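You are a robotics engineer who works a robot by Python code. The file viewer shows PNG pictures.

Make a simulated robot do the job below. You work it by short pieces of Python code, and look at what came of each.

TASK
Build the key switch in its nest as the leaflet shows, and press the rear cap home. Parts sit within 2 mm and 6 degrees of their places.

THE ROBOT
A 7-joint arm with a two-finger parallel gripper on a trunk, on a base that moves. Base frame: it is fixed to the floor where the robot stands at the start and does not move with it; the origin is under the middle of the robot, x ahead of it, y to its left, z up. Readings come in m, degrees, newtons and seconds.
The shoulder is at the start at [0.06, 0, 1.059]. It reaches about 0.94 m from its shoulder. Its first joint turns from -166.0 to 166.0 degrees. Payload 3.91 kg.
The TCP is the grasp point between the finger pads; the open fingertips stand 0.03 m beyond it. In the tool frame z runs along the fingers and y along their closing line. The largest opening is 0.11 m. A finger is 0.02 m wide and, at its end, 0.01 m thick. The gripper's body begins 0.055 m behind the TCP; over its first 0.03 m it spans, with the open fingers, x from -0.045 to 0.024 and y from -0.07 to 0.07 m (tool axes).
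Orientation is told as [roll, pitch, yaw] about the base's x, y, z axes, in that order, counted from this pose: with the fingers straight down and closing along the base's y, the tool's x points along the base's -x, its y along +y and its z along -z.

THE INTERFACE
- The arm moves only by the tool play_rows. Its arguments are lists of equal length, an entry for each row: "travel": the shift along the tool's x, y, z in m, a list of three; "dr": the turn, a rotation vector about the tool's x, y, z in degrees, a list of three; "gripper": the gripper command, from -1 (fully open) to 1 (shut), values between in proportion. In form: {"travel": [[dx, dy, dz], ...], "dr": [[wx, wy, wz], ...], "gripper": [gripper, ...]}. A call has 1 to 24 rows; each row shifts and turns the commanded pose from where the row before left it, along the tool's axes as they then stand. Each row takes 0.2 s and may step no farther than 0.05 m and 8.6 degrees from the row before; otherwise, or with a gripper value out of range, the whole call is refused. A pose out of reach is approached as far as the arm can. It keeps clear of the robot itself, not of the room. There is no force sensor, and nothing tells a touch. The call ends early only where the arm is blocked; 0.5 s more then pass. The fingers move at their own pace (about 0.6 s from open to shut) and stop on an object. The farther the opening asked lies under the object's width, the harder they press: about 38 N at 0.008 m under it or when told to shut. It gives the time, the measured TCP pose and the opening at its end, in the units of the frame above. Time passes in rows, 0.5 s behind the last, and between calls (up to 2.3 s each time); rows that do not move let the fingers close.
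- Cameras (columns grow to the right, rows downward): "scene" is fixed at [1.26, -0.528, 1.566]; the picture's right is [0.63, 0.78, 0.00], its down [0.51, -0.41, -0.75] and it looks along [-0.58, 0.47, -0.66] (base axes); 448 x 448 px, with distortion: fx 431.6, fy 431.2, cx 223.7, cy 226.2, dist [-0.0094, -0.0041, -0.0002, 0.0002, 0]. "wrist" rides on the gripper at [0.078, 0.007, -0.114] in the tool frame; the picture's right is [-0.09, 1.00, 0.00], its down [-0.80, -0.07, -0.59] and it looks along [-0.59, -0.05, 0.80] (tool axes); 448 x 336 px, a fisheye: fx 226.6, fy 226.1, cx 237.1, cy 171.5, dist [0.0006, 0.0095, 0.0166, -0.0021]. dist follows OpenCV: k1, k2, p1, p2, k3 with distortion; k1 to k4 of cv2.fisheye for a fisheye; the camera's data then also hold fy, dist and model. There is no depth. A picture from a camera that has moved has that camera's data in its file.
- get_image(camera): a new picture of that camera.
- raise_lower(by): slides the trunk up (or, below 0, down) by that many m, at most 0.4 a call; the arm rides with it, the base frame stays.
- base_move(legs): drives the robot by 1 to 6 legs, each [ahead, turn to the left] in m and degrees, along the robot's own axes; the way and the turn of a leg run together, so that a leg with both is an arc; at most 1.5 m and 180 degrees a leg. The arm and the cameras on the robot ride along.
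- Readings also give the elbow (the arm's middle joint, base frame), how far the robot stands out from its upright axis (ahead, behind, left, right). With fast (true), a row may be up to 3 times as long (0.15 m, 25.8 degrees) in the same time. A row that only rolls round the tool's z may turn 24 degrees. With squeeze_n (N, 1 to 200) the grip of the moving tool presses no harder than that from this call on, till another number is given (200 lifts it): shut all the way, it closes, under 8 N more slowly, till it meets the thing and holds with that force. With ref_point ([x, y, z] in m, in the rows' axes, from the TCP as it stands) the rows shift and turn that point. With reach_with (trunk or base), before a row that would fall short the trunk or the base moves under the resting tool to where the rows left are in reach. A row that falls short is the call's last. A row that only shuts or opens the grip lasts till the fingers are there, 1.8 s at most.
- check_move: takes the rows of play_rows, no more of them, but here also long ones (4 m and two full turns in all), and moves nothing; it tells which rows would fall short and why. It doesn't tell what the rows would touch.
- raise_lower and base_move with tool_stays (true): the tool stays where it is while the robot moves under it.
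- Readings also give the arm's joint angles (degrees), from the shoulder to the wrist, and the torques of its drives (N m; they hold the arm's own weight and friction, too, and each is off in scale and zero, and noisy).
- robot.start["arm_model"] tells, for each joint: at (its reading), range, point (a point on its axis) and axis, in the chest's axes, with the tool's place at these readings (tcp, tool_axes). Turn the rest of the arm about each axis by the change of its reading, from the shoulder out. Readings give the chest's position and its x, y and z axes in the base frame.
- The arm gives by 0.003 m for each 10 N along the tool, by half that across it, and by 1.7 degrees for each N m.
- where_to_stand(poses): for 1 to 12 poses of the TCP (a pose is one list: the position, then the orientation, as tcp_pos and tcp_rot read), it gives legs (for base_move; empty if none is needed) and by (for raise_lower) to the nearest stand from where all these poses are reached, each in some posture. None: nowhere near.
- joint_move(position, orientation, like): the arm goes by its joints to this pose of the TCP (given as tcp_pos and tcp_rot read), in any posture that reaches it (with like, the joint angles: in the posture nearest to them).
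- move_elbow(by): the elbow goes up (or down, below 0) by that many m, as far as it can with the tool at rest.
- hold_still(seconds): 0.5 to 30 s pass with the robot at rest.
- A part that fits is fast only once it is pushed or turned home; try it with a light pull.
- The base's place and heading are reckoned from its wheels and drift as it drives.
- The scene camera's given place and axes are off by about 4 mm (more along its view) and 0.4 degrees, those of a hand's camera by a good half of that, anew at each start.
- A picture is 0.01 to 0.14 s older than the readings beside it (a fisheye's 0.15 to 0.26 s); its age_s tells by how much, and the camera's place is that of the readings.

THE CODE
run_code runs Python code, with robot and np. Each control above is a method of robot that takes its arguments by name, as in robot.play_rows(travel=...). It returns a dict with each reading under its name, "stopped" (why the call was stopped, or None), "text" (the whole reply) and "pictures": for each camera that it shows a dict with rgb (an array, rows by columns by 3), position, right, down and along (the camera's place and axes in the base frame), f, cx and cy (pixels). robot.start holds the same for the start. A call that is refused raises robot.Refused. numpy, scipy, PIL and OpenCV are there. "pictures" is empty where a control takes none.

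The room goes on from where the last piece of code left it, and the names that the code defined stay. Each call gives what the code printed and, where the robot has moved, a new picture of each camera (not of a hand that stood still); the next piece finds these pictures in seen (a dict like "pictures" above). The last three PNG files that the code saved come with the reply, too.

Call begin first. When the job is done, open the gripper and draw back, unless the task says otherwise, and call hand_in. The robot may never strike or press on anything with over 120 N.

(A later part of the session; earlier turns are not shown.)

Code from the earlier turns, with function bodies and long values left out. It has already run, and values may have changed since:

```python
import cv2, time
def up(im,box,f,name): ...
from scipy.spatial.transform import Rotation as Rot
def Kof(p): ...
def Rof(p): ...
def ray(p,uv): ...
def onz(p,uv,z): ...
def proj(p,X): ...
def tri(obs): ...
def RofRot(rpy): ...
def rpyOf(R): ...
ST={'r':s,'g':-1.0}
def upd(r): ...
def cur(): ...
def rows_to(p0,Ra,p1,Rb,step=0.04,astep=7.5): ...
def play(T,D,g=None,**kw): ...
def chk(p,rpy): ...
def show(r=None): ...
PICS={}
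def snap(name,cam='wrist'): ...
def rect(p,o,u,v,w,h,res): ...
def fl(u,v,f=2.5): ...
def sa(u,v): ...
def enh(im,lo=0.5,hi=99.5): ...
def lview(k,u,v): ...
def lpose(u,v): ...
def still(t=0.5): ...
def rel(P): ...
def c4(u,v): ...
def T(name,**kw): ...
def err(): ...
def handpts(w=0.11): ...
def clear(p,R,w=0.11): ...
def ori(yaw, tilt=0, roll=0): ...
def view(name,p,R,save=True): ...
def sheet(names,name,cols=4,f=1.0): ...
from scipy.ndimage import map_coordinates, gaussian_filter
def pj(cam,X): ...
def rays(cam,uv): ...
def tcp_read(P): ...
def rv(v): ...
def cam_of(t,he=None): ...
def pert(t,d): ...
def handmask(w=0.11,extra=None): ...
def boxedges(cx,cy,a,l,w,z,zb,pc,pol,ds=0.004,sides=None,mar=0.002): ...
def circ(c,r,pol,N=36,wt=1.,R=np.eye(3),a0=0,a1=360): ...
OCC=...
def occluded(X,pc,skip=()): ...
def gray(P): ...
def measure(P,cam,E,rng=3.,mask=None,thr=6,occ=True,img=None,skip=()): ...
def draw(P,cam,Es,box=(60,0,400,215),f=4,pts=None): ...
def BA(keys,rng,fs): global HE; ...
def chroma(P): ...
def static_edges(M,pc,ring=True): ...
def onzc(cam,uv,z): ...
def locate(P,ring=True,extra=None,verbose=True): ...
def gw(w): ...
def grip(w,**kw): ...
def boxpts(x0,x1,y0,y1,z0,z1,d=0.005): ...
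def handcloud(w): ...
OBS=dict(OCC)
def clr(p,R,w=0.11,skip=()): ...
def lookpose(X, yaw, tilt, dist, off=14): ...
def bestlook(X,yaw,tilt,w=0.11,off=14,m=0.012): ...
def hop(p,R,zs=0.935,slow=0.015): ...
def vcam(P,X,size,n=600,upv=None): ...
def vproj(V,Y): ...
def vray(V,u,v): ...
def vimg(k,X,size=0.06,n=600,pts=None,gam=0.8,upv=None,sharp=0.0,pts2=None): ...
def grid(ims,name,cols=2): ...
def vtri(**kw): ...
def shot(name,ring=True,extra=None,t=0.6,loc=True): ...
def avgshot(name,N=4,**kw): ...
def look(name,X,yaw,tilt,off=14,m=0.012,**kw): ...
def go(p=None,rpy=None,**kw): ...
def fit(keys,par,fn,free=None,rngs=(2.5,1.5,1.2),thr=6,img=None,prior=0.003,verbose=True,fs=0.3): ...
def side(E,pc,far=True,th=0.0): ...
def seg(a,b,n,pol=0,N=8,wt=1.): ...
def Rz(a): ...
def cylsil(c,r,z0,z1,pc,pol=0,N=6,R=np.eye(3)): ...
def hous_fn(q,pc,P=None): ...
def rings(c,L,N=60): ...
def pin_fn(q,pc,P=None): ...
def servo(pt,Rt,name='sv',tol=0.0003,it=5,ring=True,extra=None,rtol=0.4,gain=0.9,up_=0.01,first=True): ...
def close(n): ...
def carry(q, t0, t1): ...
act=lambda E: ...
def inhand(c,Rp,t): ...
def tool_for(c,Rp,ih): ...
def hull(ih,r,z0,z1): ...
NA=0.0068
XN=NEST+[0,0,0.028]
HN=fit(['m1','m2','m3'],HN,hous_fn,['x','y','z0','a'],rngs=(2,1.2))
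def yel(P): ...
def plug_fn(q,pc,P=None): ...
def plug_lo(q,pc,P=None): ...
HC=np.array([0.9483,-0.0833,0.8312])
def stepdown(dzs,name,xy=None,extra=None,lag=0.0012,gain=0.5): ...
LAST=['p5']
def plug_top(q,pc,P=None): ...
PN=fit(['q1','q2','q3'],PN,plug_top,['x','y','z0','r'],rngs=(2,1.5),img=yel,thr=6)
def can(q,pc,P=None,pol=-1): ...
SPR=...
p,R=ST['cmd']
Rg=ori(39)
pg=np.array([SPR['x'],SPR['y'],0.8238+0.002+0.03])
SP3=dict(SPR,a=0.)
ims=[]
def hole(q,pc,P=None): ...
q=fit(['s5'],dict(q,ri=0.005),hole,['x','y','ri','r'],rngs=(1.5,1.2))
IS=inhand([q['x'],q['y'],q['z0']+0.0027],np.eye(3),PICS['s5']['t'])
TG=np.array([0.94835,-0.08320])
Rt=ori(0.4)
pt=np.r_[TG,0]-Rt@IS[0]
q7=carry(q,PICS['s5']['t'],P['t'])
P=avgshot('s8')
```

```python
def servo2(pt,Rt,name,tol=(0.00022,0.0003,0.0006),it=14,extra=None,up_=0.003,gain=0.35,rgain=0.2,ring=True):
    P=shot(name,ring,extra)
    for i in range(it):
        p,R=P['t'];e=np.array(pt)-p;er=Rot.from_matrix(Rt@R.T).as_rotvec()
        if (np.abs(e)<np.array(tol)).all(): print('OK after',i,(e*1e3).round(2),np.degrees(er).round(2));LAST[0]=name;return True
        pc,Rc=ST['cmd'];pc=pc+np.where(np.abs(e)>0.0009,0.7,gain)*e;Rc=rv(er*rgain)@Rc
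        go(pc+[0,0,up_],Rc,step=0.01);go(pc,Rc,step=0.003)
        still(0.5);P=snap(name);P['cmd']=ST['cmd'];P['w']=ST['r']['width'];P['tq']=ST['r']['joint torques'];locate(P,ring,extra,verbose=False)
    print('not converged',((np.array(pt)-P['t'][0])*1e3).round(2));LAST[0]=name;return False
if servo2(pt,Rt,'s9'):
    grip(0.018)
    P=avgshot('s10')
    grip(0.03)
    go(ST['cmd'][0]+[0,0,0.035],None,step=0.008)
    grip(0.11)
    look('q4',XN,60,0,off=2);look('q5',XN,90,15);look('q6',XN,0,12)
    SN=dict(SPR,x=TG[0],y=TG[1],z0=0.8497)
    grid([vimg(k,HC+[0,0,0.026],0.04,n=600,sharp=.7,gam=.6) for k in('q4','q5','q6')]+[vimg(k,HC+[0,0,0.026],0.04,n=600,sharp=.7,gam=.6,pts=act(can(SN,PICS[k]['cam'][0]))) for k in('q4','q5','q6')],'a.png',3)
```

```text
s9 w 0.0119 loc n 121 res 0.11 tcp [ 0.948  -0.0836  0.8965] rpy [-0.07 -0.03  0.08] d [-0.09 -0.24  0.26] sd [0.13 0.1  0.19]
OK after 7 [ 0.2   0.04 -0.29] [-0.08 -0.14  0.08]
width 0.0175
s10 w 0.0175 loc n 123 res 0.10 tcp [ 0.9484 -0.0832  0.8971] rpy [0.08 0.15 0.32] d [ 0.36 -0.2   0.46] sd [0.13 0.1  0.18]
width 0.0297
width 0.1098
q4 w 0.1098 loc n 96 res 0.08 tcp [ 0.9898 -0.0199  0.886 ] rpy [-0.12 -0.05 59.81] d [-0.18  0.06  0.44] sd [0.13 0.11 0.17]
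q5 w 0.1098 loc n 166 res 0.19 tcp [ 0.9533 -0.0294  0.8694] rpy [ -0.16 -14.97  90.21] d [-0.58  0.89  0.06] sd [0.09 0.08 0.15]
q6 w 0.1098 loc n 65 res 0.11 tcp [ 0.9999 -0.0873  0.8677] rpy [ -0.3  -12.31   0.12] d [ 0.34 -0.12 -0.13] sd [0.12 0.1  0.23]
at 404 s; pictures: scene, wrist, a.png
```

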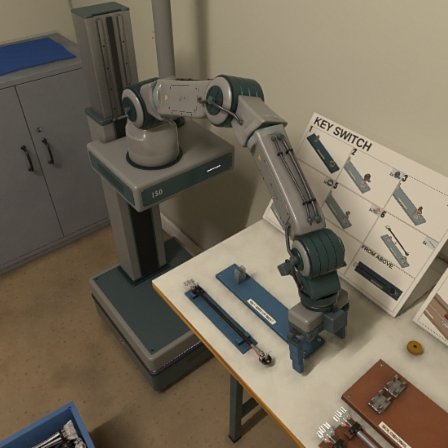

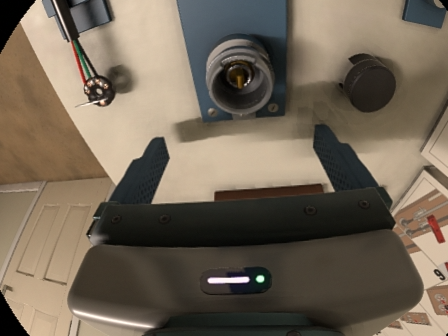

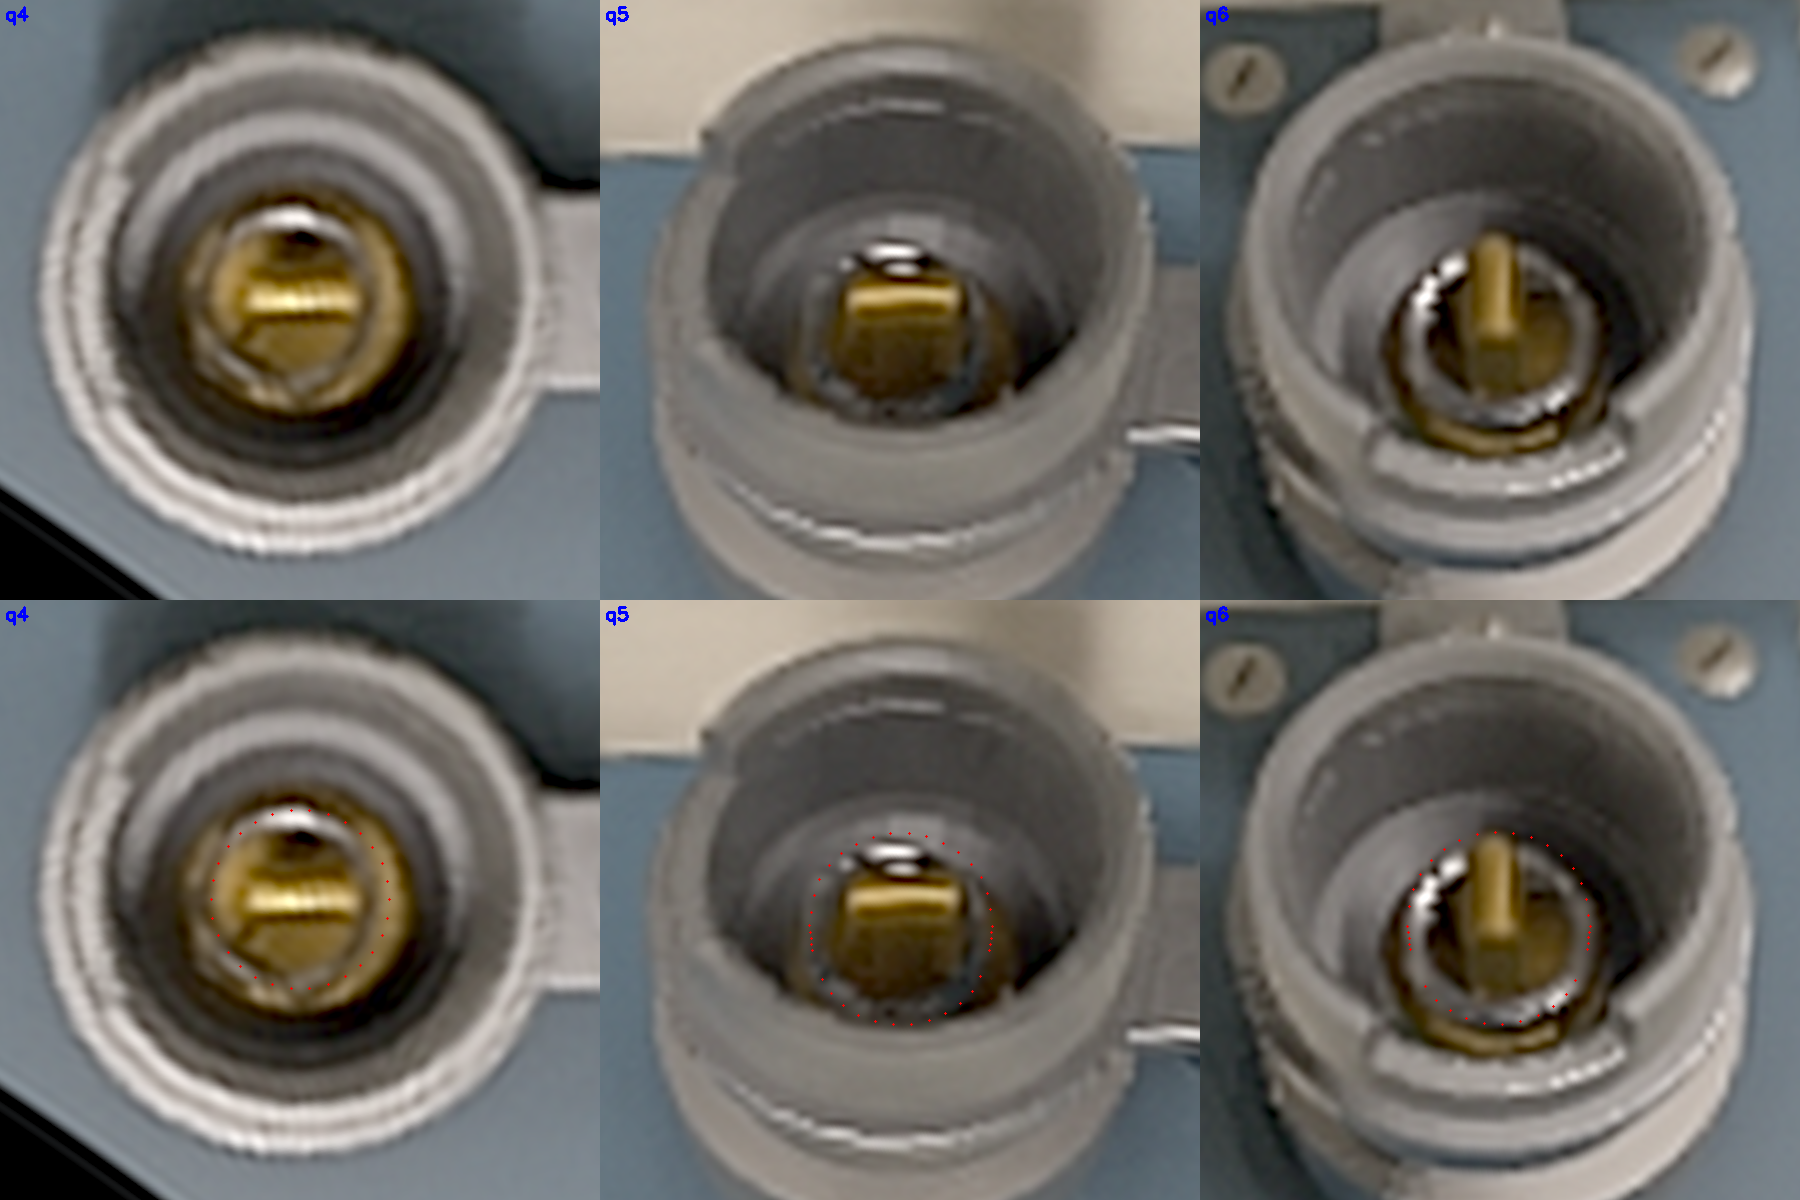

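```python
KR=['r1','r2','r3','r4','r5','a2']
grid([vimg(k,[0.884,0.048,0.832],0.05,sharp=.7) for k in KR],'a.png',3)
s1=vtri(r3=(252,243),r4=(251,260),r5=(277,285))
s2=vtri(r3=(296,303),r4=(340,292),r5=(362,276))
s3=vtri(r3=(258,340),r4=(321,343),r5=(371,332))
s4=vtri(r3=(214,278),r4=(233,310),r5=(283,343))
cs=(s1+s2+s3+s4)/4;ex=(s2+s3-s1-s4)/2;ey=(s1+s2-s3-s4)/2;print(cs,np.linalg.norm(ex),np.linalg.norm(ey));nz=np.cross(ex,ey);nz/=np.linalg.norm(nz);print(nz)
ex/=np.linalg.norm(ex);RR0=np.c_[ex,np.cross(nz,ex),nz]
def rotR(q): return rv([q['ax'],q['ay'],q['az']])@q['R0']
def rotor_fn(q,pc,P=None,sil=True):
    R=rotR(q);c=np.array([q['x'],q['y'],q['z']]);ex,ey,ez=R.T   # c: centre of top face
    E=[]
    if sil: E+=[side(circ(c-ez*.0002,q['r']-.0001,0,48,R=R),pc,True,0),side(circ(c-ez*(q['t']-.0002),q['r']-.0001,0,48,R=R),pc,False,-0.1)]
    for s_ in(-1,1):
        E.append(seg(c+s_*ey*q['sw']-ex*q['sl'],c+s_*ey*q['sw']+ex*q['sl'],s_*ey,1,6,.5));E.append(seg(c+s_*ex*q['sl']-ey*q['sw'],c+s_*ex*q['sl']+ey*q['sw'],s_*ex,1,4,.5))
        b=90*s_;h=np.degrees(q['ah'])
        E.append(circ(c+ez*.0001,q['r2'],1,12,R=R,a0=b-h+6,a1=b+h));E.append(circ(c+ez*.0001,q['r1'],-1,10,R=R,a0=b-h+8,a1=b+h))
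        for e in(-1,1):
            a=np.radians(b)+e*q['ah'];u=ex*np.cos(a)+ey*np.sin(a);v=(-ex*np.sin(a)+ey*np.cos(a))*e
            E.append(seg(c+ez*.0001+u*(q['r1']+.0004),c+ez*.0001+u*(q['r2']-.0004),v,1,3))
    return np.vstack(E)
def gb(P):
    if 'gb' not in P: P['gb']=gaussian_filter(P['rgb'].astype(float)@np.array([.1,.5,.4]),0.45)
    return P['gb']
RO=dict(x=cs[0],y=cs[1],z=cs[2],ax=0.,ay=0.,az=0.,R0=RR0,r=0.012,t=0.0045,sl=0.0038,sw=0.0023,r1=0.0068,r2=0.0103,ah=np.radians(48))
fr=[k for k in RO if k!='R0']
RO=fit(KR+['a4','k2','c13'],RO,rotor_fn,fr,img=gb,rngs=(2.5,1.8,1.2,1.2))
print(rotR(RO),np.degrees(np.arccos(rotR(RO)[2,2])),np.degrees(np.arctan2(rotR(RO)[1,2],rotR(RO)[0,2])))
grid([vimg(k,[0.884,0.048,0.832],0.05,sharp=.7,pts=act(rotor_fn(RO,PICS[k]['cam'][0]))) for k in KR],'a.png',3)
```

```text
[0.8824 0.0519 0.837 ] [array([ 1., -1.]), array([ 1., -1.]), array([0., 3.])]
[0.8801 0.0449 0.8356] [array([-1.,  4.]), array([-1., -3.]), array([-1., -1.])]
[0.8772 0.0465 0.8325] [array([-1.,  4.]), array([-1., -2.]), array([-1., -2.])]
[0.8797 0.0536 0.8339] [array([ 2., -0.]), array([-2., -0.]), array([2., 1.])]
[0.8799 0.0492 0.8347] 0.007580682410322073 0.004487752898541725
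[-0.7153  0.109   0.6903]
x=879.87(0.02) y=49.34(0.02) z=834.67(0.02) ax=2.03(0.19) ay=7.97(0.16) az=-2.15(0.17) r=12.34(0.02) t=3.97(0.05) sl=3.85(0.08) sw=2.31(0.05) r1=6.50(0.02) r2=10.40(0.02) ah=54.88(0.20) | n [120, 116, 114, 108, 100, 120, 49, 67, 72] res [0.22, 0.15, 0.09, 0.23, 0.16, 0.15, 0.18, 0.19, 0.13]
[[-0.3807  0.6964 -0.6084]
 [-0.9089 -0.4029  0.1077]
 [-0.1701  0.594   0.7863]] 38.158767729590366 169.9632985343827
at 404 s; pictures: a.png
```

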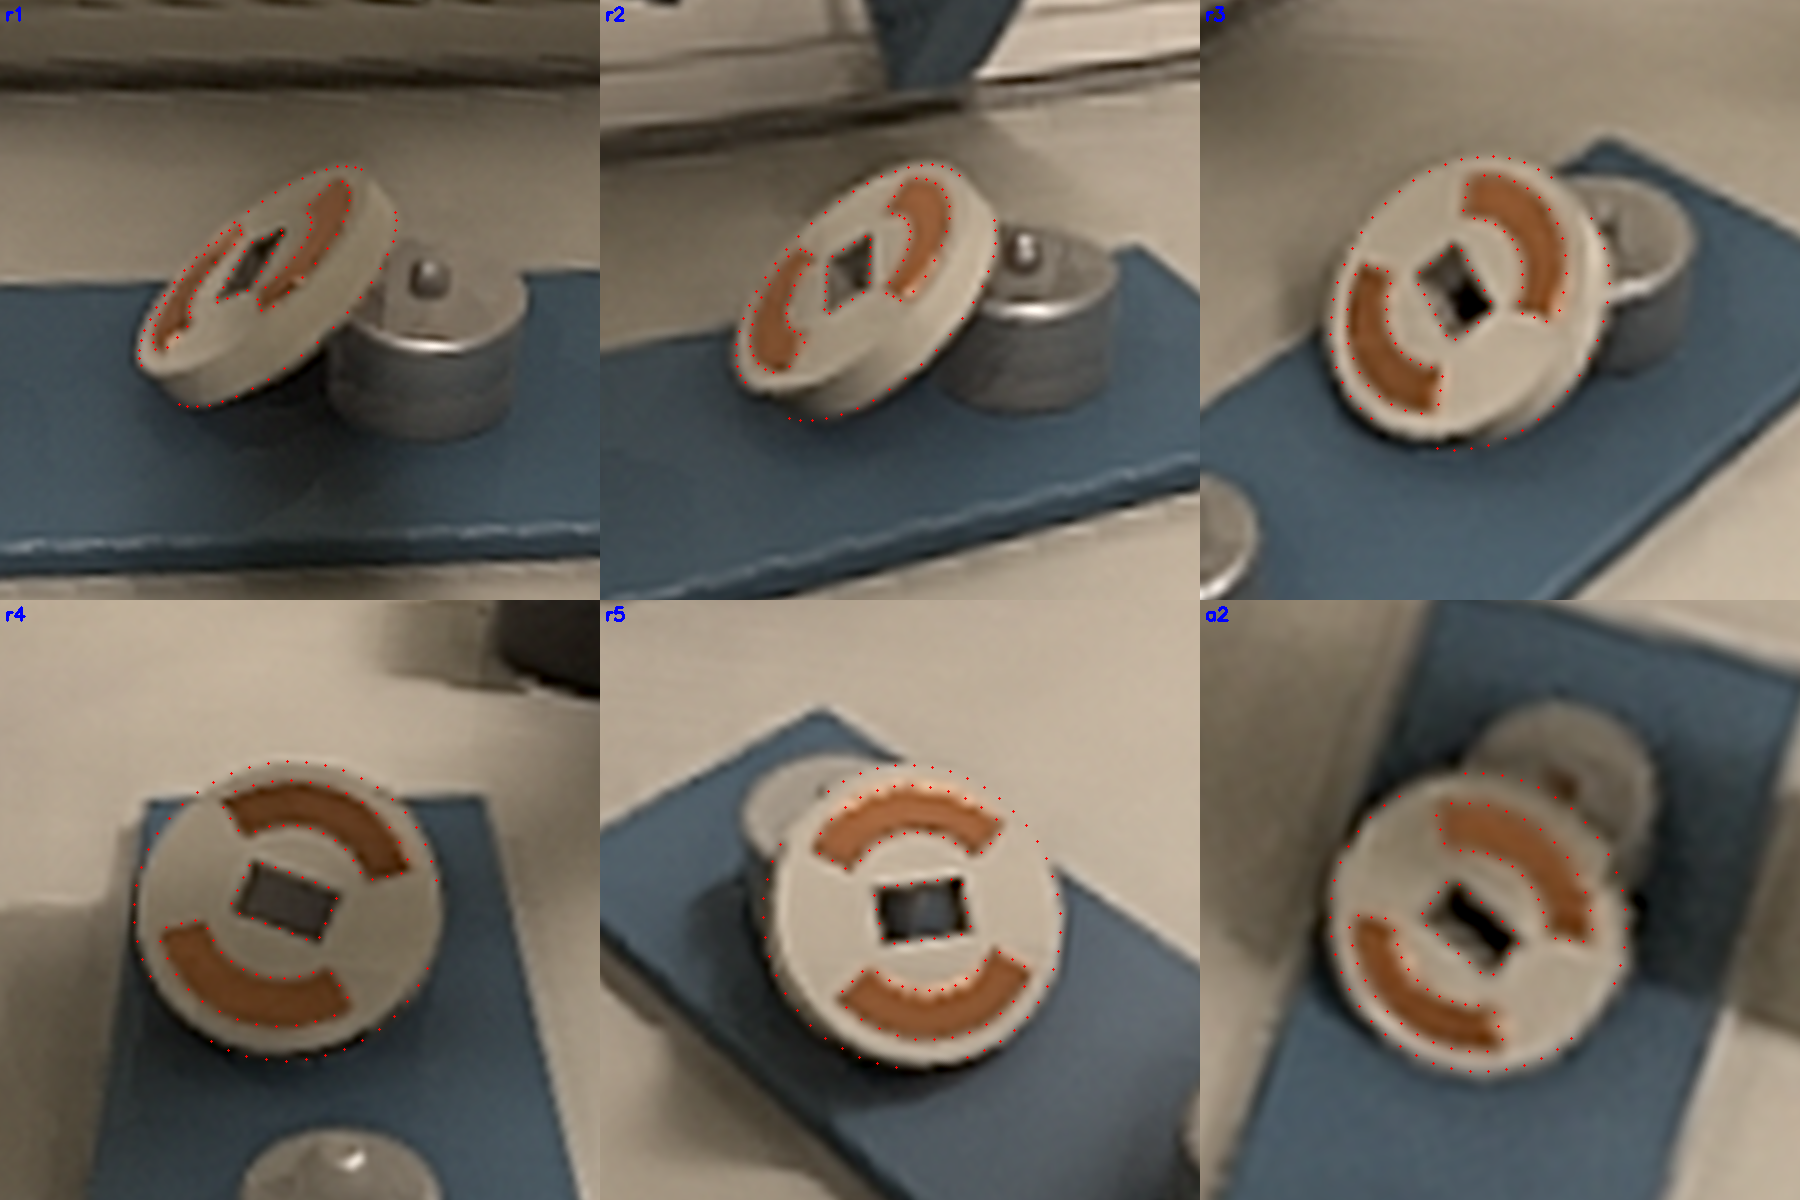

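```python
Rr=rotR(RO);nz=Rr[:,2];cr=np.array([RO['x'],RO['y'],RO['z']])
Rg=ori(169.96-180,38.16);print(Rg[:,2],-nz)
pg=cr-nz*0.003-Rg[:,2]*0.03
for b in(0,0.01,0.03): print(clr(pg+nz*b,Rg,0.037,skip=('rotor',)))
p,R=ST['cmd'];go([p[0],p[1],0.93],R,step=0.025);go([0.87,0.0,0.93],ori(0));grip(0.037);still(0.5)
r=upd(robot.move_elbow(by=0.04));show()
hop(pg+nz*0.03,Rg);print(ST['r']['elbow']);go(pg+nz*0.012,Rg,step=0.004)
servo2(pg+nz*0.012,Rg,'o1',tol=(0.0007,0.0007,0.0007),it=4,rgain=.5)
P=avgshot('o1');P['mask']=np.zeros((336,448),np.uint8)
Q=fit(['o1'],RO,rotor_fn,['x','y','az'],img=gb,rngs=(2,1.2))
grid([vimg('o1',cr,0.06,n=700,sharp=.7,gam=.7,pts=act(rotor_fn(RO,P['cam'][0])))],'a.png',1)
```

```text
[ 0.6084 -0.1077 -0.7863] [ 0.6084 -0.1077 -0.7863]
[('table', 0.0051), ('peg1', 0.0098), ('peg2', 0.0105)]
[('peg1', 0.0105), ('table', 0.013), ('peg2', 0.0156)]
[('peg1', 0.0129), ('leaf', 0.0257), ('table', 0.0287)]
width 0.0365
t 412.8 pos [0.8705, 0.0013, 0.9317] rot [0.0, 0.1, 0.1] w 0.0365 q [-11.2, 44.0, -17.5, 83.4, 14.8, 54.9, -10.3] tq [-0.95, -20.92, -1.7, -7.13, 0.03, 0.06, -0.07]
[0.5249, 0.101, 1.3338]
o1 w 0.0365 loc n 133 res 0.16 tcp [0.8547 0.0536 0.8671] rpy [ -0.12 -38.07  -9.87] d [ 0.48 -0.43 -0.57] sd [0.27 0.17 0.21]
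OK after 3 [-0.09  0.47  0.4 ] [-0.25  0.22 -0.07]
o1 w 0.0365 loc n 126 res 0.18 tcp [0.8562 0.0531 0.865 ] rpy [  0.36 -38.34 -10.19] d [-0.15 -0.6   0.05] sd [0.28 0.16 0.21]
x=879.60(0.10) y=49.31(0.06) az=-1.79(1.02) | n [89] res [0.16]
at 424 s; pictures: scene, wrist, a.png
```

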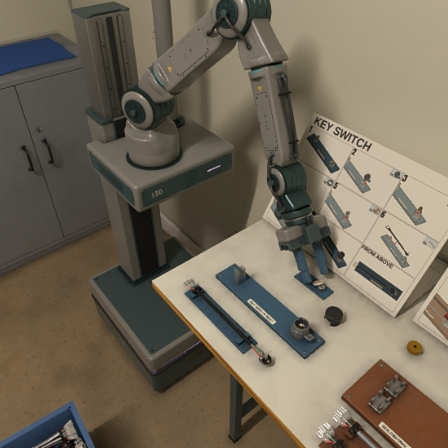

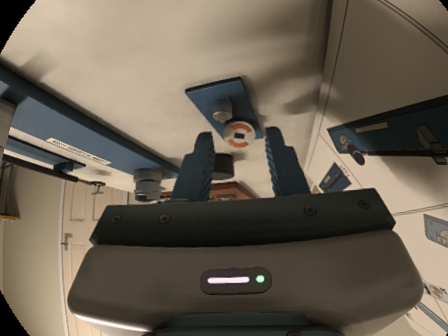

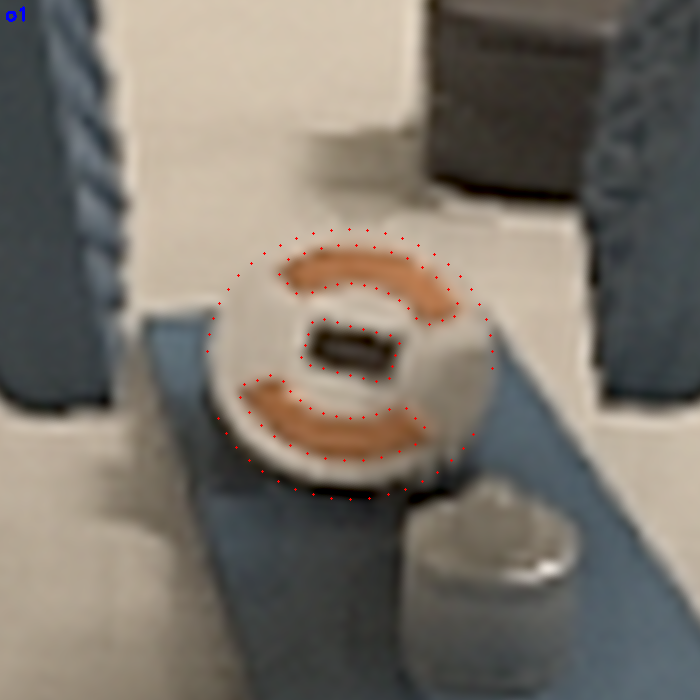

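```python
go(ST['cmd'][0]-nz*0.012,None,step=0.003)
ok=servo2(pg,Rg,'o2',tol=(0.0004,0.0003,0.0004),it=8,rgain=.3)
print((Rg.T@(PICS['o2']['t'][0]-pg)*1e3).round(2))
close(8);still(0.8);print(ST['r']['width'])
P=avgshot('o3')
go(ST['cmd'][0]+nz*0.008+[0,0,0.004],None,step=0.002);go(ST['cmd'][0]+[0,0,0.02],None,step=0.004)
P=avgshot('o4')
def carry6(q,t0,t1):
    q=dict(q);dR=t1[1]@t0[1].T;X=t1[0]+dR@(np.array([q['x'],q['y'],q['z']])-t0[0]);q.update(x=X[0],y=X[1],z=X[2],R0=dR@rotR(q),ax=0.,ay=0.,az=0.);return q
def ih6(q,t):
    c,R=inhand([q['x'],q['y'],q['z']],rotR(q),t);print('  in hand',(c*1e3).round(2),'normal',np.degrees(R[:2,2]).round(2),'x-dir',np.degrees(np.arctan2(R[1,0],R[0,0])).round(2));return c,R
ims=[];ih6(RO,PICS['o2']['t'])
for k in('o3','o4'):
    PICS[k]['mask']=np.zeros((336,448),np.uint8)
    q=carry6(RO,PICS['o3']['t'],PICS[k]['t'])
    q=fit([k],q,lambda q,pc,P:rotor_fn(q,pc,P,False),['x','y','z','ax','ay','az'],img=gb,rngs=(2,1.2,1.2),prior=0.0005);ih6(q,PICS[k]['t'])
    ims.append(vimg(k,[q['x'],q['y'],q['z']],0.045,n=700,sharp=.7,gam=.7,pts=act(rotor_fn(q,PICS[k]['cam'][0]))))
grid(ims,'a.png')
```

```text
o2 w 0.0365 loc n 118 res 0.18 tcp [0.8631 0.0522 0.8559] rpy [  0.37 -38.27 -10.16] d [ 0.31 -0.79 -0.22] sd [0.3  0.2  0.22]
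OK after 0 [0.38 0.04 0.04] [-0.27  0.16 -0.11]
[ 0.31 -0.11 -0.2 ]
closed 0.0236
0.0236
o3 w 0.0236 loc n 119 res 0.19 tcp [0.8632 0.0526 0.8557] rpy [  0.38 -38.29 -10.17] d [ 0.32 -0.71 -0.18] sd [0.3  0.19 0.21]
o4 w 0.0236 loc n 136 res 0.15 tcp [0.8583 0.0538 0.8866] rpy [  0.32 -38.33 -10.17] d [ 0.61 -1.31 -0.49] sd [0.25 0.13 0.21]
  in hand [-0.26 -0.03 27.2 ] normal [-0.11  0.3 ] x-dir -74.11
x=879.95(0.45) y=50.02(0.12) z=834.50(0.19) ax=-0.31(0.89) ay=-0.02(0.78) az=0.47(1.40) | n [68] res [0.17]
  in hand [-0.15  0.21 27.13] normal [-0.06  0.24] x-dir -74.69
x=875.02(0.44) y=51.19(0.11) z=865.45(0.19) ax=0.20(0.83) ay=0.15(0.79) az=1.77(1.25) | n [61] res [0.12]
  in hand [-0.15  0.2  27.08] normal [-0.33 -0.93] x-dir -75.41
at 433 s; pictures: scene, wrist, a.png
```

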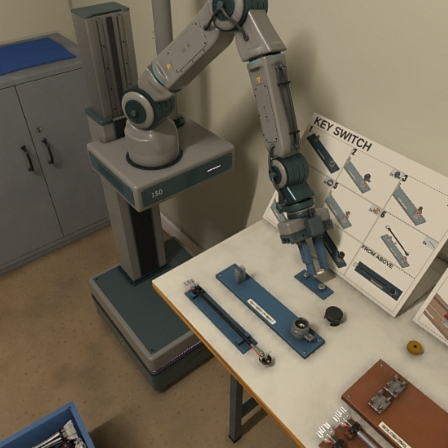

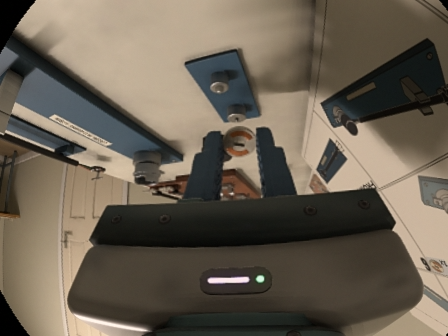

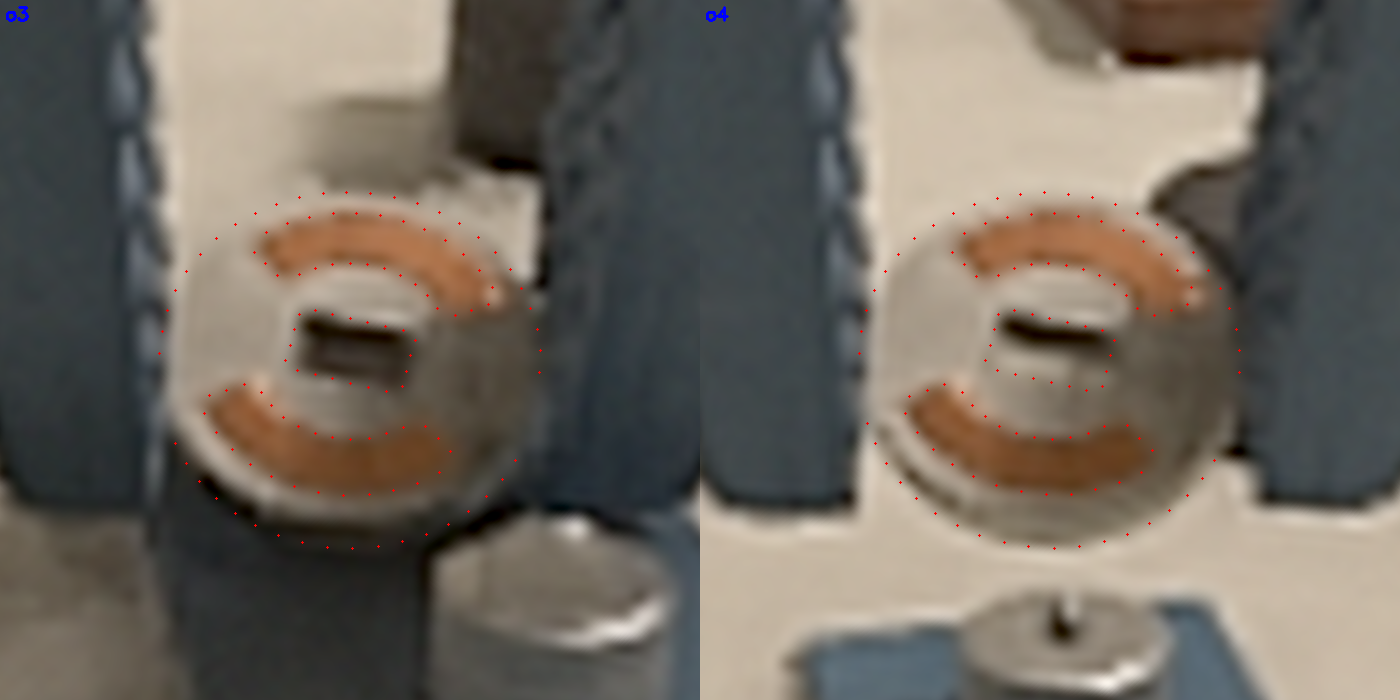

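```python
OBS.pop('rotor');OCC.pop('rotor')
a=np.radians(-74.8);Rin=np.array([[np.cos(a),np.sin(a),0],[np.sin(a),-np.cos(a),0],[0,0,-1]]);print(np.linalg.det(Rin))
IR=(np.array([-0.00015,0.0002,0.0271]),Rin)
for b in(0,np.pi): print(rpyOf(tool_for([TG[0],TG[1],0.87],Rz(NA+b),IR)[1]))
b=[b for b in(0,np.pi) if rpyOf(tool_for([0,0,0],Rz(NA+b),IR)[1])[2]>0][0]
pt,Rt=tool_for([TG[0],TG[1],0.87],Rz(NA+b),IR);pt[2]=0.8970;print(pt,rpyOf(Rt))
go([0.86,0.03,0.92],None,step=0.01)
go([0.90,-0.03,0.925],Rt,step=0.015,astep=5)
go([pt[0],pt[1],0.92],Rt,step=0.015);go(pt+[0,0,0.008],Rt,step=0.004);print(ST['r']['elbow'])
ex=hull((IR[0],np.eye(3)),0.013,0,0.004)
servo2(pt+[0,0,0.008],Rt,'o5',tol=(0.0004,0.0004,0.001),it=4,rgain=.5,extra=ex)
P=avgshot('o5',extra=ex);P['mask']=np.zeros((336,448),np.uint8)
def placed6(q,ih,t):
    X=t[0]+t[1]@ih[0];return dict(q,x=X[0],y=X[1],z=X[2],R0=t[1]@ih[1],ax=0.,ay=0.,az=0.)
q=placed6(RO,IR,P['t'])
q=fit(['o5'],q,lambda q,pc,P:rotor_fn(q,pc,P,False),['x','y','ax','ay','az'],img=gb,rngs=(2,1.2,1.2),prior=0.0005);ih6(q,P['t'])
P['mask']=handmask(P['w'],ex)
HQ=fit(['o5'],HN,hous_fn,['x','y'],rngs=(1.2,1.2))
grid([vimg('o5',HC+[0,0,.035],0.065,n=800,sharp=.7,gam=.7,pts=act(rotor_fn(q,P['cam'][0])),pts2=act(hous_fn(HN,P['cam'][0])))],'a.png',1)
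```

```text
0.9999999999999999
[  0.       0.     105.5896]
[  0.       0.     -74.4104]
[ 0.9486 -0.0833  0.897 ] [  0.       0.     105.5896]
[0.6137, -0.1046, 1.2136]
o5 w 0.0236 loc n 197 res 0.19 tcp [ 0.9487 -0.0822  0.9078] rpy [  0.04   0.17 105.48] d [-0.06 -0.84 -0.21] sd [0.15 0.13 0.25]
OK after 2 [ 0.33 -0.22 -0.01] [-0.07  0.18 -0.18]
o5 w 0.0236 loc n 195 res 0.17 tcp [ 0.9483 -0.083   0.905 ] rpy [ -0.19  -0.02 105.77] d [-0.46 -0.61 -0.41] sd [0.15 0.12 0.22]
x=948.33(0.07) y=-82.80(0.04) ax=-0.27(0.62) ay=-0.86(1.31) az=-0.55(0.75) | n [74] res [0.12]
  in hand [-0.21 -0.02 27.1 ] normal [-0.5   0.75] x-dir -74.26
x=948.08(0.09) y=-83.51(0.09) | n [35] res [0.28]
at 447 s; pictures: scene, wrist, a.png
```

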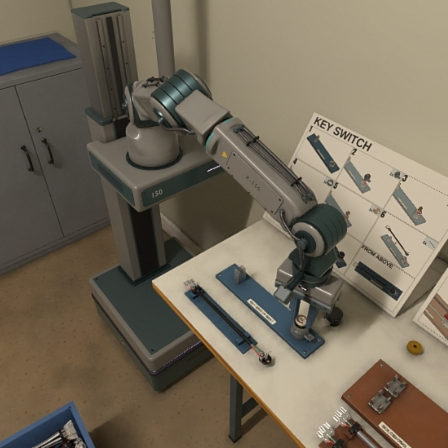

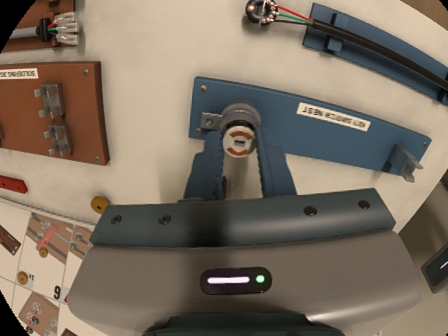

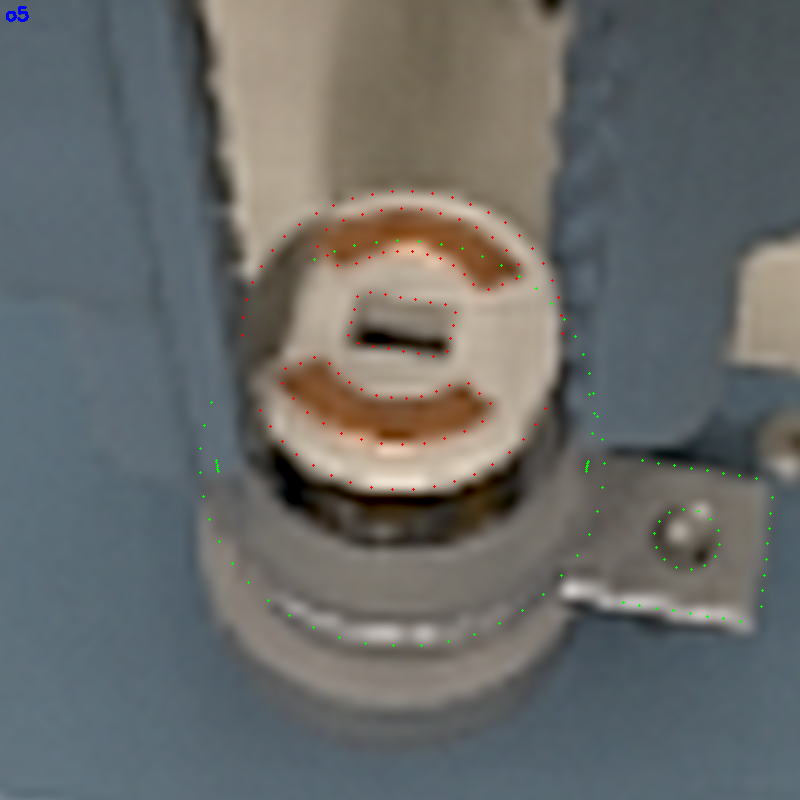

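```python
IR=(np.array([-0.00018,0.00008,0.0271]),Rin)
pt,_=tool_for([0.94828,-0.0833,0.87],Rz(NA+b),IR);pt[2]=0.8969;print(pt)
go(ST['cmd'][0]-[0,0,0.0078],None,step=0.002)
ok=servo2(pt,Rt,'o6',tol=(0.0002,0.0002,0.0006),it=25,extra=ex)
P=avgshot('o6',extra=ex);P['mask']=np.zeros((336,448),np.uint8)
q=placed6(RO,IR,P['t'])
q=fit(['o6'],q,lambda q,pc,P:rotor_fn(q,pc,P,False),['x','y','ax','ay','az'],img=gb,rngs=(2,1.2,1.2),prior=0.0005);ih6(q,P['t']);print(np.degrees(np.arctan2(rotR(q)[1,0],rotR(q)[0,0])))
grid([vimg('o6',HC+[0,0,.035],0.065,n=800,sharp=.7,gam=.7,pts=act(rotor_fn(q,P['cam'][0])),pts2=act(hous_fn(HN,P['cam'][0])))],'a.png',1)
```

```text
[ 0.9484 -0.0835  0.8969]
o6 w 0.0236 loc n 191 res 0.20 tcp [ 0.948  -0.0838  0.8976] rpy [ -0.18  -0.01 105.78] d [-0.24  0.5   0.01] sd [0.13 0.12 0.22]
OK after 12 [-0.11  0.18 -0.5 ] [-0.05 -0.19  0.11]
o6 w 0.0236 loc n 193 res 0.19 tcp [ 0.9486 -0.0836  0.8972] rpy [  0.16  -0.11 105.48] d [-0.23  0.2  -0.13] sd [0.14 0.12 0.21]
x=948.48(0.07) y=-83.36(0.04) ax=-0.29(0.62) ay=-1.06(1.27) az=-0.81(0.74) | n [76] res [0.13]
  in hand [-0.19 -0.05 27.1 ] normal [-0.57  0.94] x-dir -73.99
-0.5258901426797711
at 470 s; pictures: scene, wrist, a.png
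```

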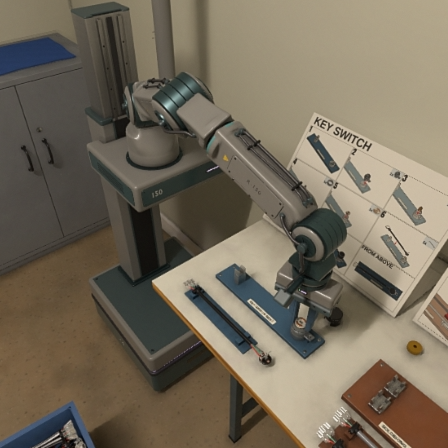

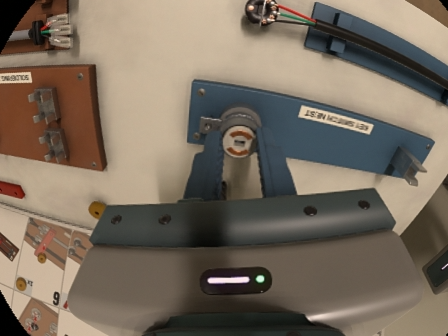

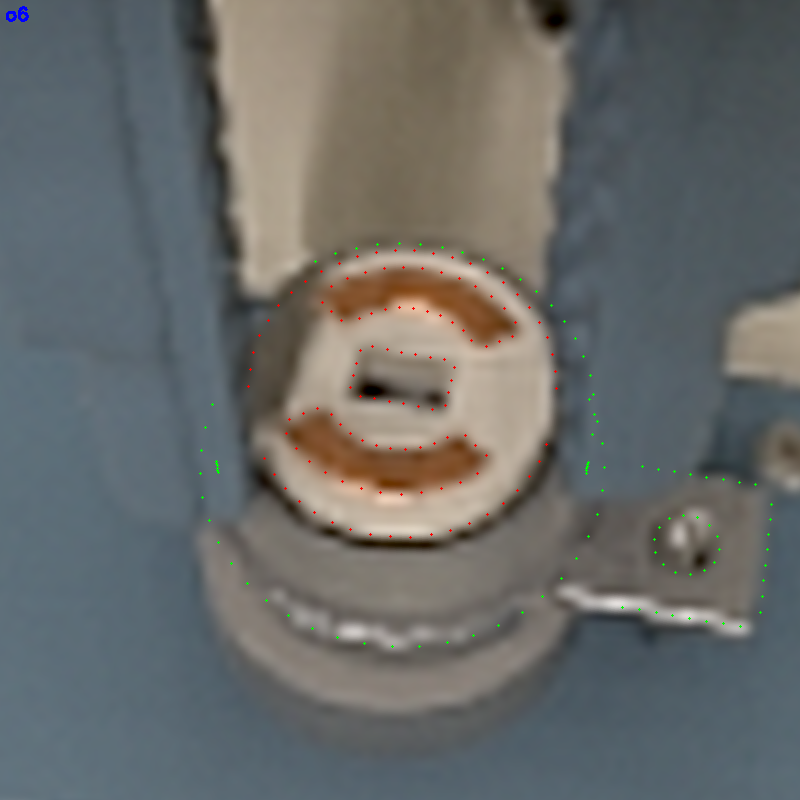

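```python
grip(0.030)
P=avgshot('o7')
grip(0.04)
go(ST['cmd'][0]+[0,0,0.035],None,step=0.008)
grip(0.11)
look('q8',XN,90,15);look('q7',XN,60,0,off=2);look('q9',XN,0,12)
RN=dict(RO,x=TG[0],y=TG[1],z=0.859,R0=Rz(NA),ax=0.,ay=0.,az=0.)
grid([vimg(k,HC+[0,0,0.028],0.04,n=600,sharp=.7,gam=.8) for k in('q7','q8','q9')]+[vimg(k,HC+[0,0,0.028],0.04,n=600,sharp=.7,gam=.8,pts=act(rotor_fn(RN,PICS[k]['cam'][0]))) for k in('q7','q8','q9')],'a.png',3)
```

```text
width 0.0301
o7 w 0.0301 loc n 189 res 0.20 tcp [ 0.9487 -0.0836  0.8971] rpy [  0.16  -0.11 105.48] d [-0.22  0.16 -0.14] sd [0.14 0.12 0.21]
width 0.0402
width 0.1097
q8 w 0.1097 loc n 173 res 0.23 tcp [ 0.9541 -0.03    0.8688] rpy [ -0.07 -14.96  90.15] d [ 0.01 -0.33 -0.37] sd [0.09 0.08 0.15]
q7 w 0.1097 loc n 103 res 0.08 tcp [ 0.9903 -0.0197  0.8864] rpy [-0.26  0.16 60.07] d [-0.56  0.69  0.21] sd [0.13 0.11 0.17]
q9 w 0.1097 loc n 64 res 0.11 tcp [ 1.0005 -0.0873  0.8666] rpy [  0.02 -12.09   0.28] d [ 0.41 -0.3  -0.31] sd [0.11 0.09 0.21]
at 488 s; pictures: scene, wrist, a.png
```

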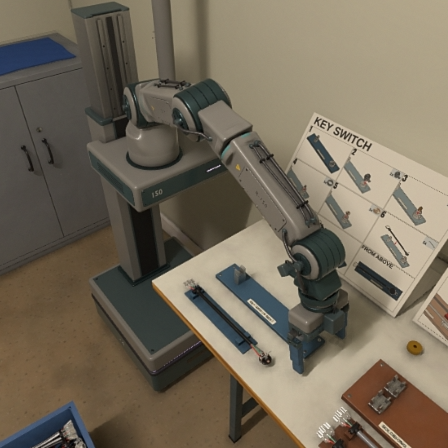

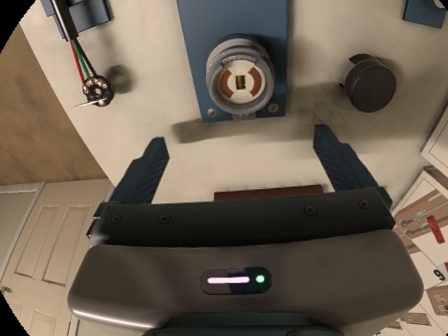

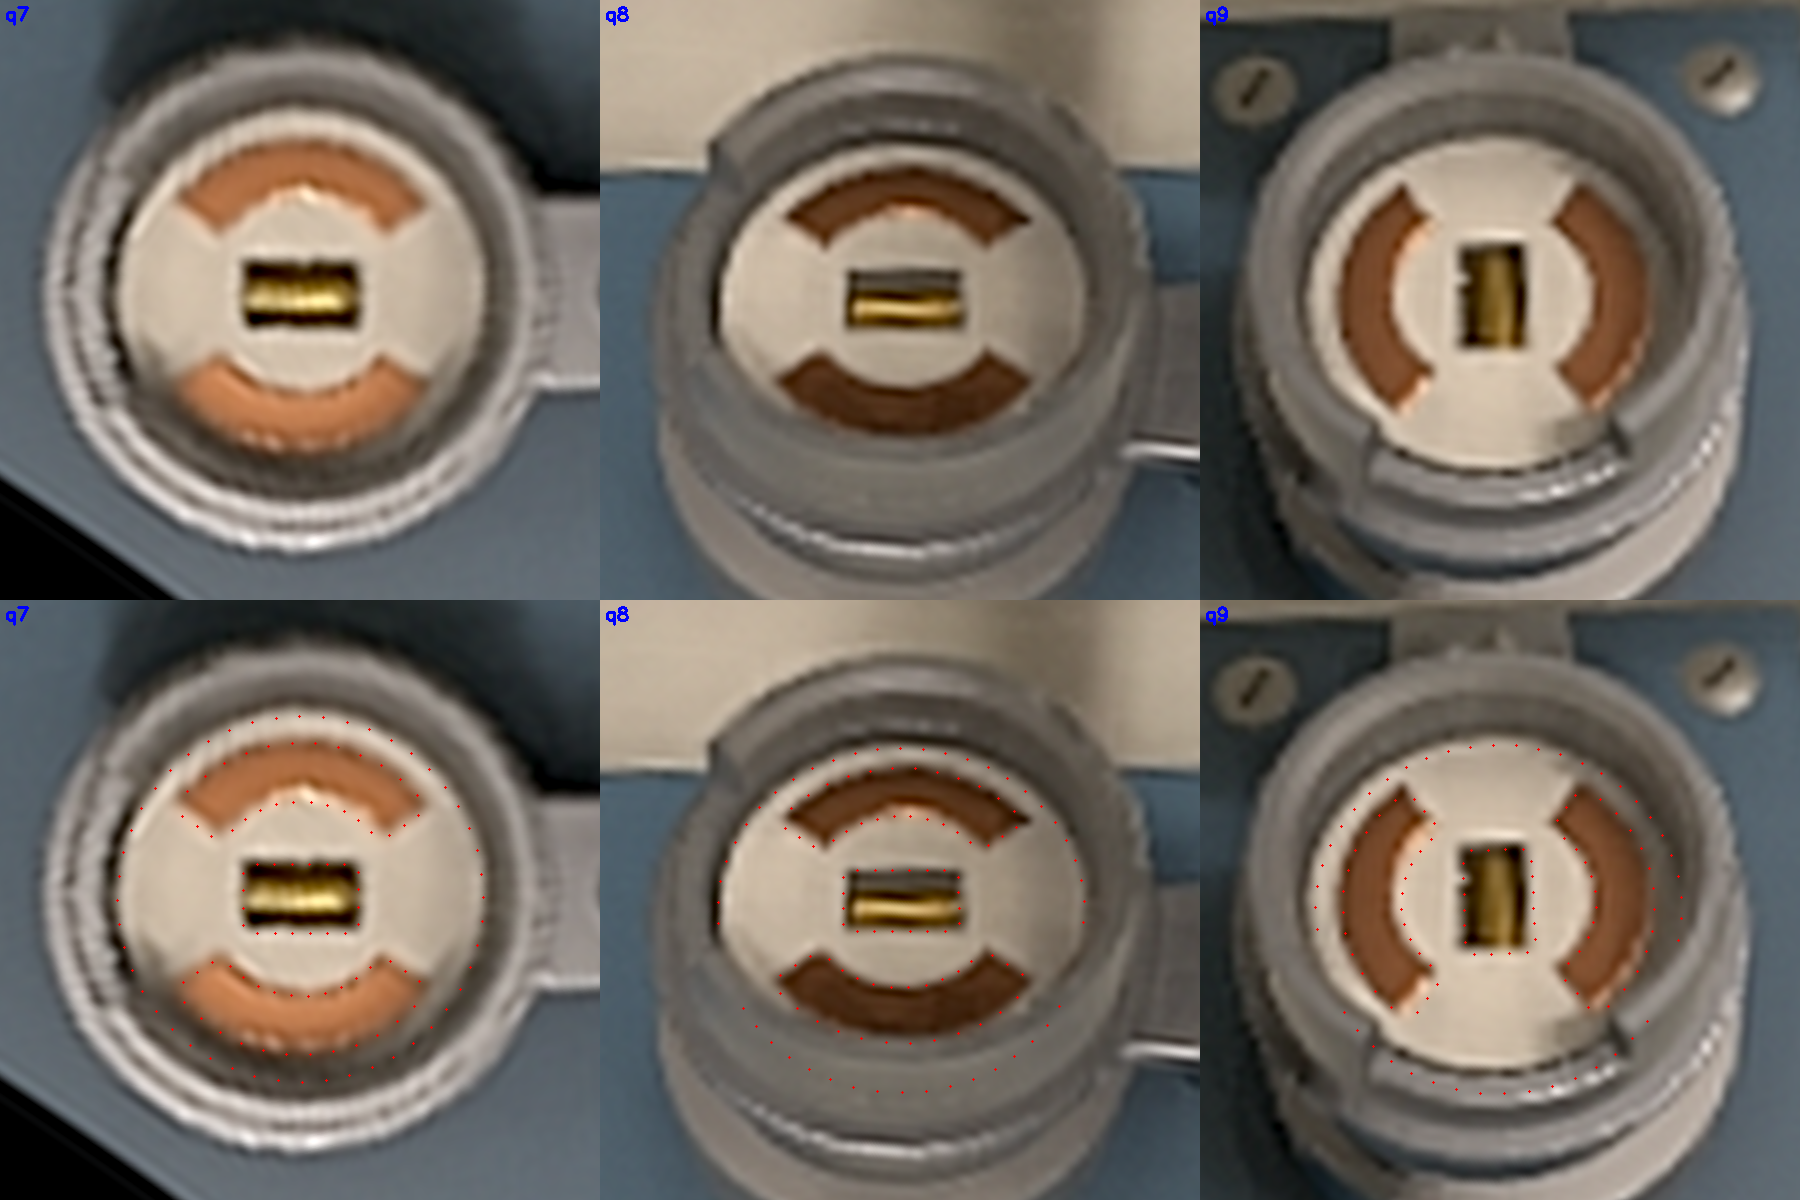

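```python
RN=fit(['q7','q8','q9'],RN,lambda q,pc,P:rotor_fn(q,pc,P,False),['x','y','z','ax','ay','az'],img=gb,rngs=(2,1.2,1.2))
look('e1',[0.90,-0.174,0.843],90,45,m=0.015);print(ST['r']['elbow'])
look('e2',[0.81,-0.174,0.843],90,45,m=0.015);print(ST['r']['elbow'])
look('e3',[0.73,-0.174,0.843],90,40,m=0.015);print(ST['r']['elbow'])
look('e4',[0.82,-0.174,0.843],90,0,off=4,m=0.03);print(ST['r']['elbow'])
def ortho(k,o,u,v,w,h,res,pts=None,gam=.7):
    P=PICS[k];us=np.arange(0,w,res);vs=np.arange(0,h,res);U,W=np.meshgrid(us,vs)
    X=np.array(o)+U[...,None]*np.array(u)+W[...,None]*np.array(v)
    uv=pj(P['cam'],X.reshape(-1,3)).reshape(len(vs),len(us),2).astype(np.float32)
    im=cv2.remap(P['rgb'],uv[...,0],uv[...,1],cv2.INTER_LANCZOS4);im=((im/255.)**gam*255).astype(np.uint8);cv2.putText(im,k,(5,20),0,0.6,(0,0,255),2);return im
grid([ortho(k,[0.67,-0.174,0.875],[1,0,0],[0,0,-1],0.30,0.06,0.0002) for k in('e1','e2','e3')]+[ortho('e4',[0.67,-0.144,0.843],[1,0,0],[0,-1,0],0.30,0.06,0.0002)],'a.png',1)
```

```text
x=948.67(0.04) y=-82.80(0.03) z=858.81(0.07) ax=0.26(0.43) ay=-0.33(0.68) az=-0.68(0.26) | n [67, 76, 70] res [0.23, 0.23, 0.23]
e1 w 0.1097 loc n 231 res 0.22 tcp [ 0.9055 -0.1435  0.8855] rpy [  0.13 -45.03  90.09] d [-0.01 -0.37 -0.29] sd [0.16 0.26 0.12]
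[0.5691, -0.2406, 1.1195]
e2 w 0.1097 loc n 224 res 0.24 tcp [ 0.8165 -0.1409  0.884 ] rpy [  0.12 -44.98  90.15] d [ 0.43 -0.42 -0.32] sd [0.19 0.25 0.12]
[0.4953, -0.2932, 1.1693]
e3 w 0.1097 loc n 175 res 0.25 tcp [ 0.7362 -0.1333  0.879 ] rpy [ -0.14 -40.24  90.17] d [-0.31 -0.4  -0.07] sd [0.13 0.31 0.19]
[0.4411, -0.3059, 1.2222]
e4 w 0.1097 loc n 198 res 0.13 tcp [ 0.8255 -0.1086  0.9426] rpy [-0.15 -0.22 90.13] d [-0.61  0.4   0.67] sd [0.2  0.17 0.22]
[0.5175, -0.1586, 1.3124]
at 505 s; pictures: scene, wrist, a.png
```

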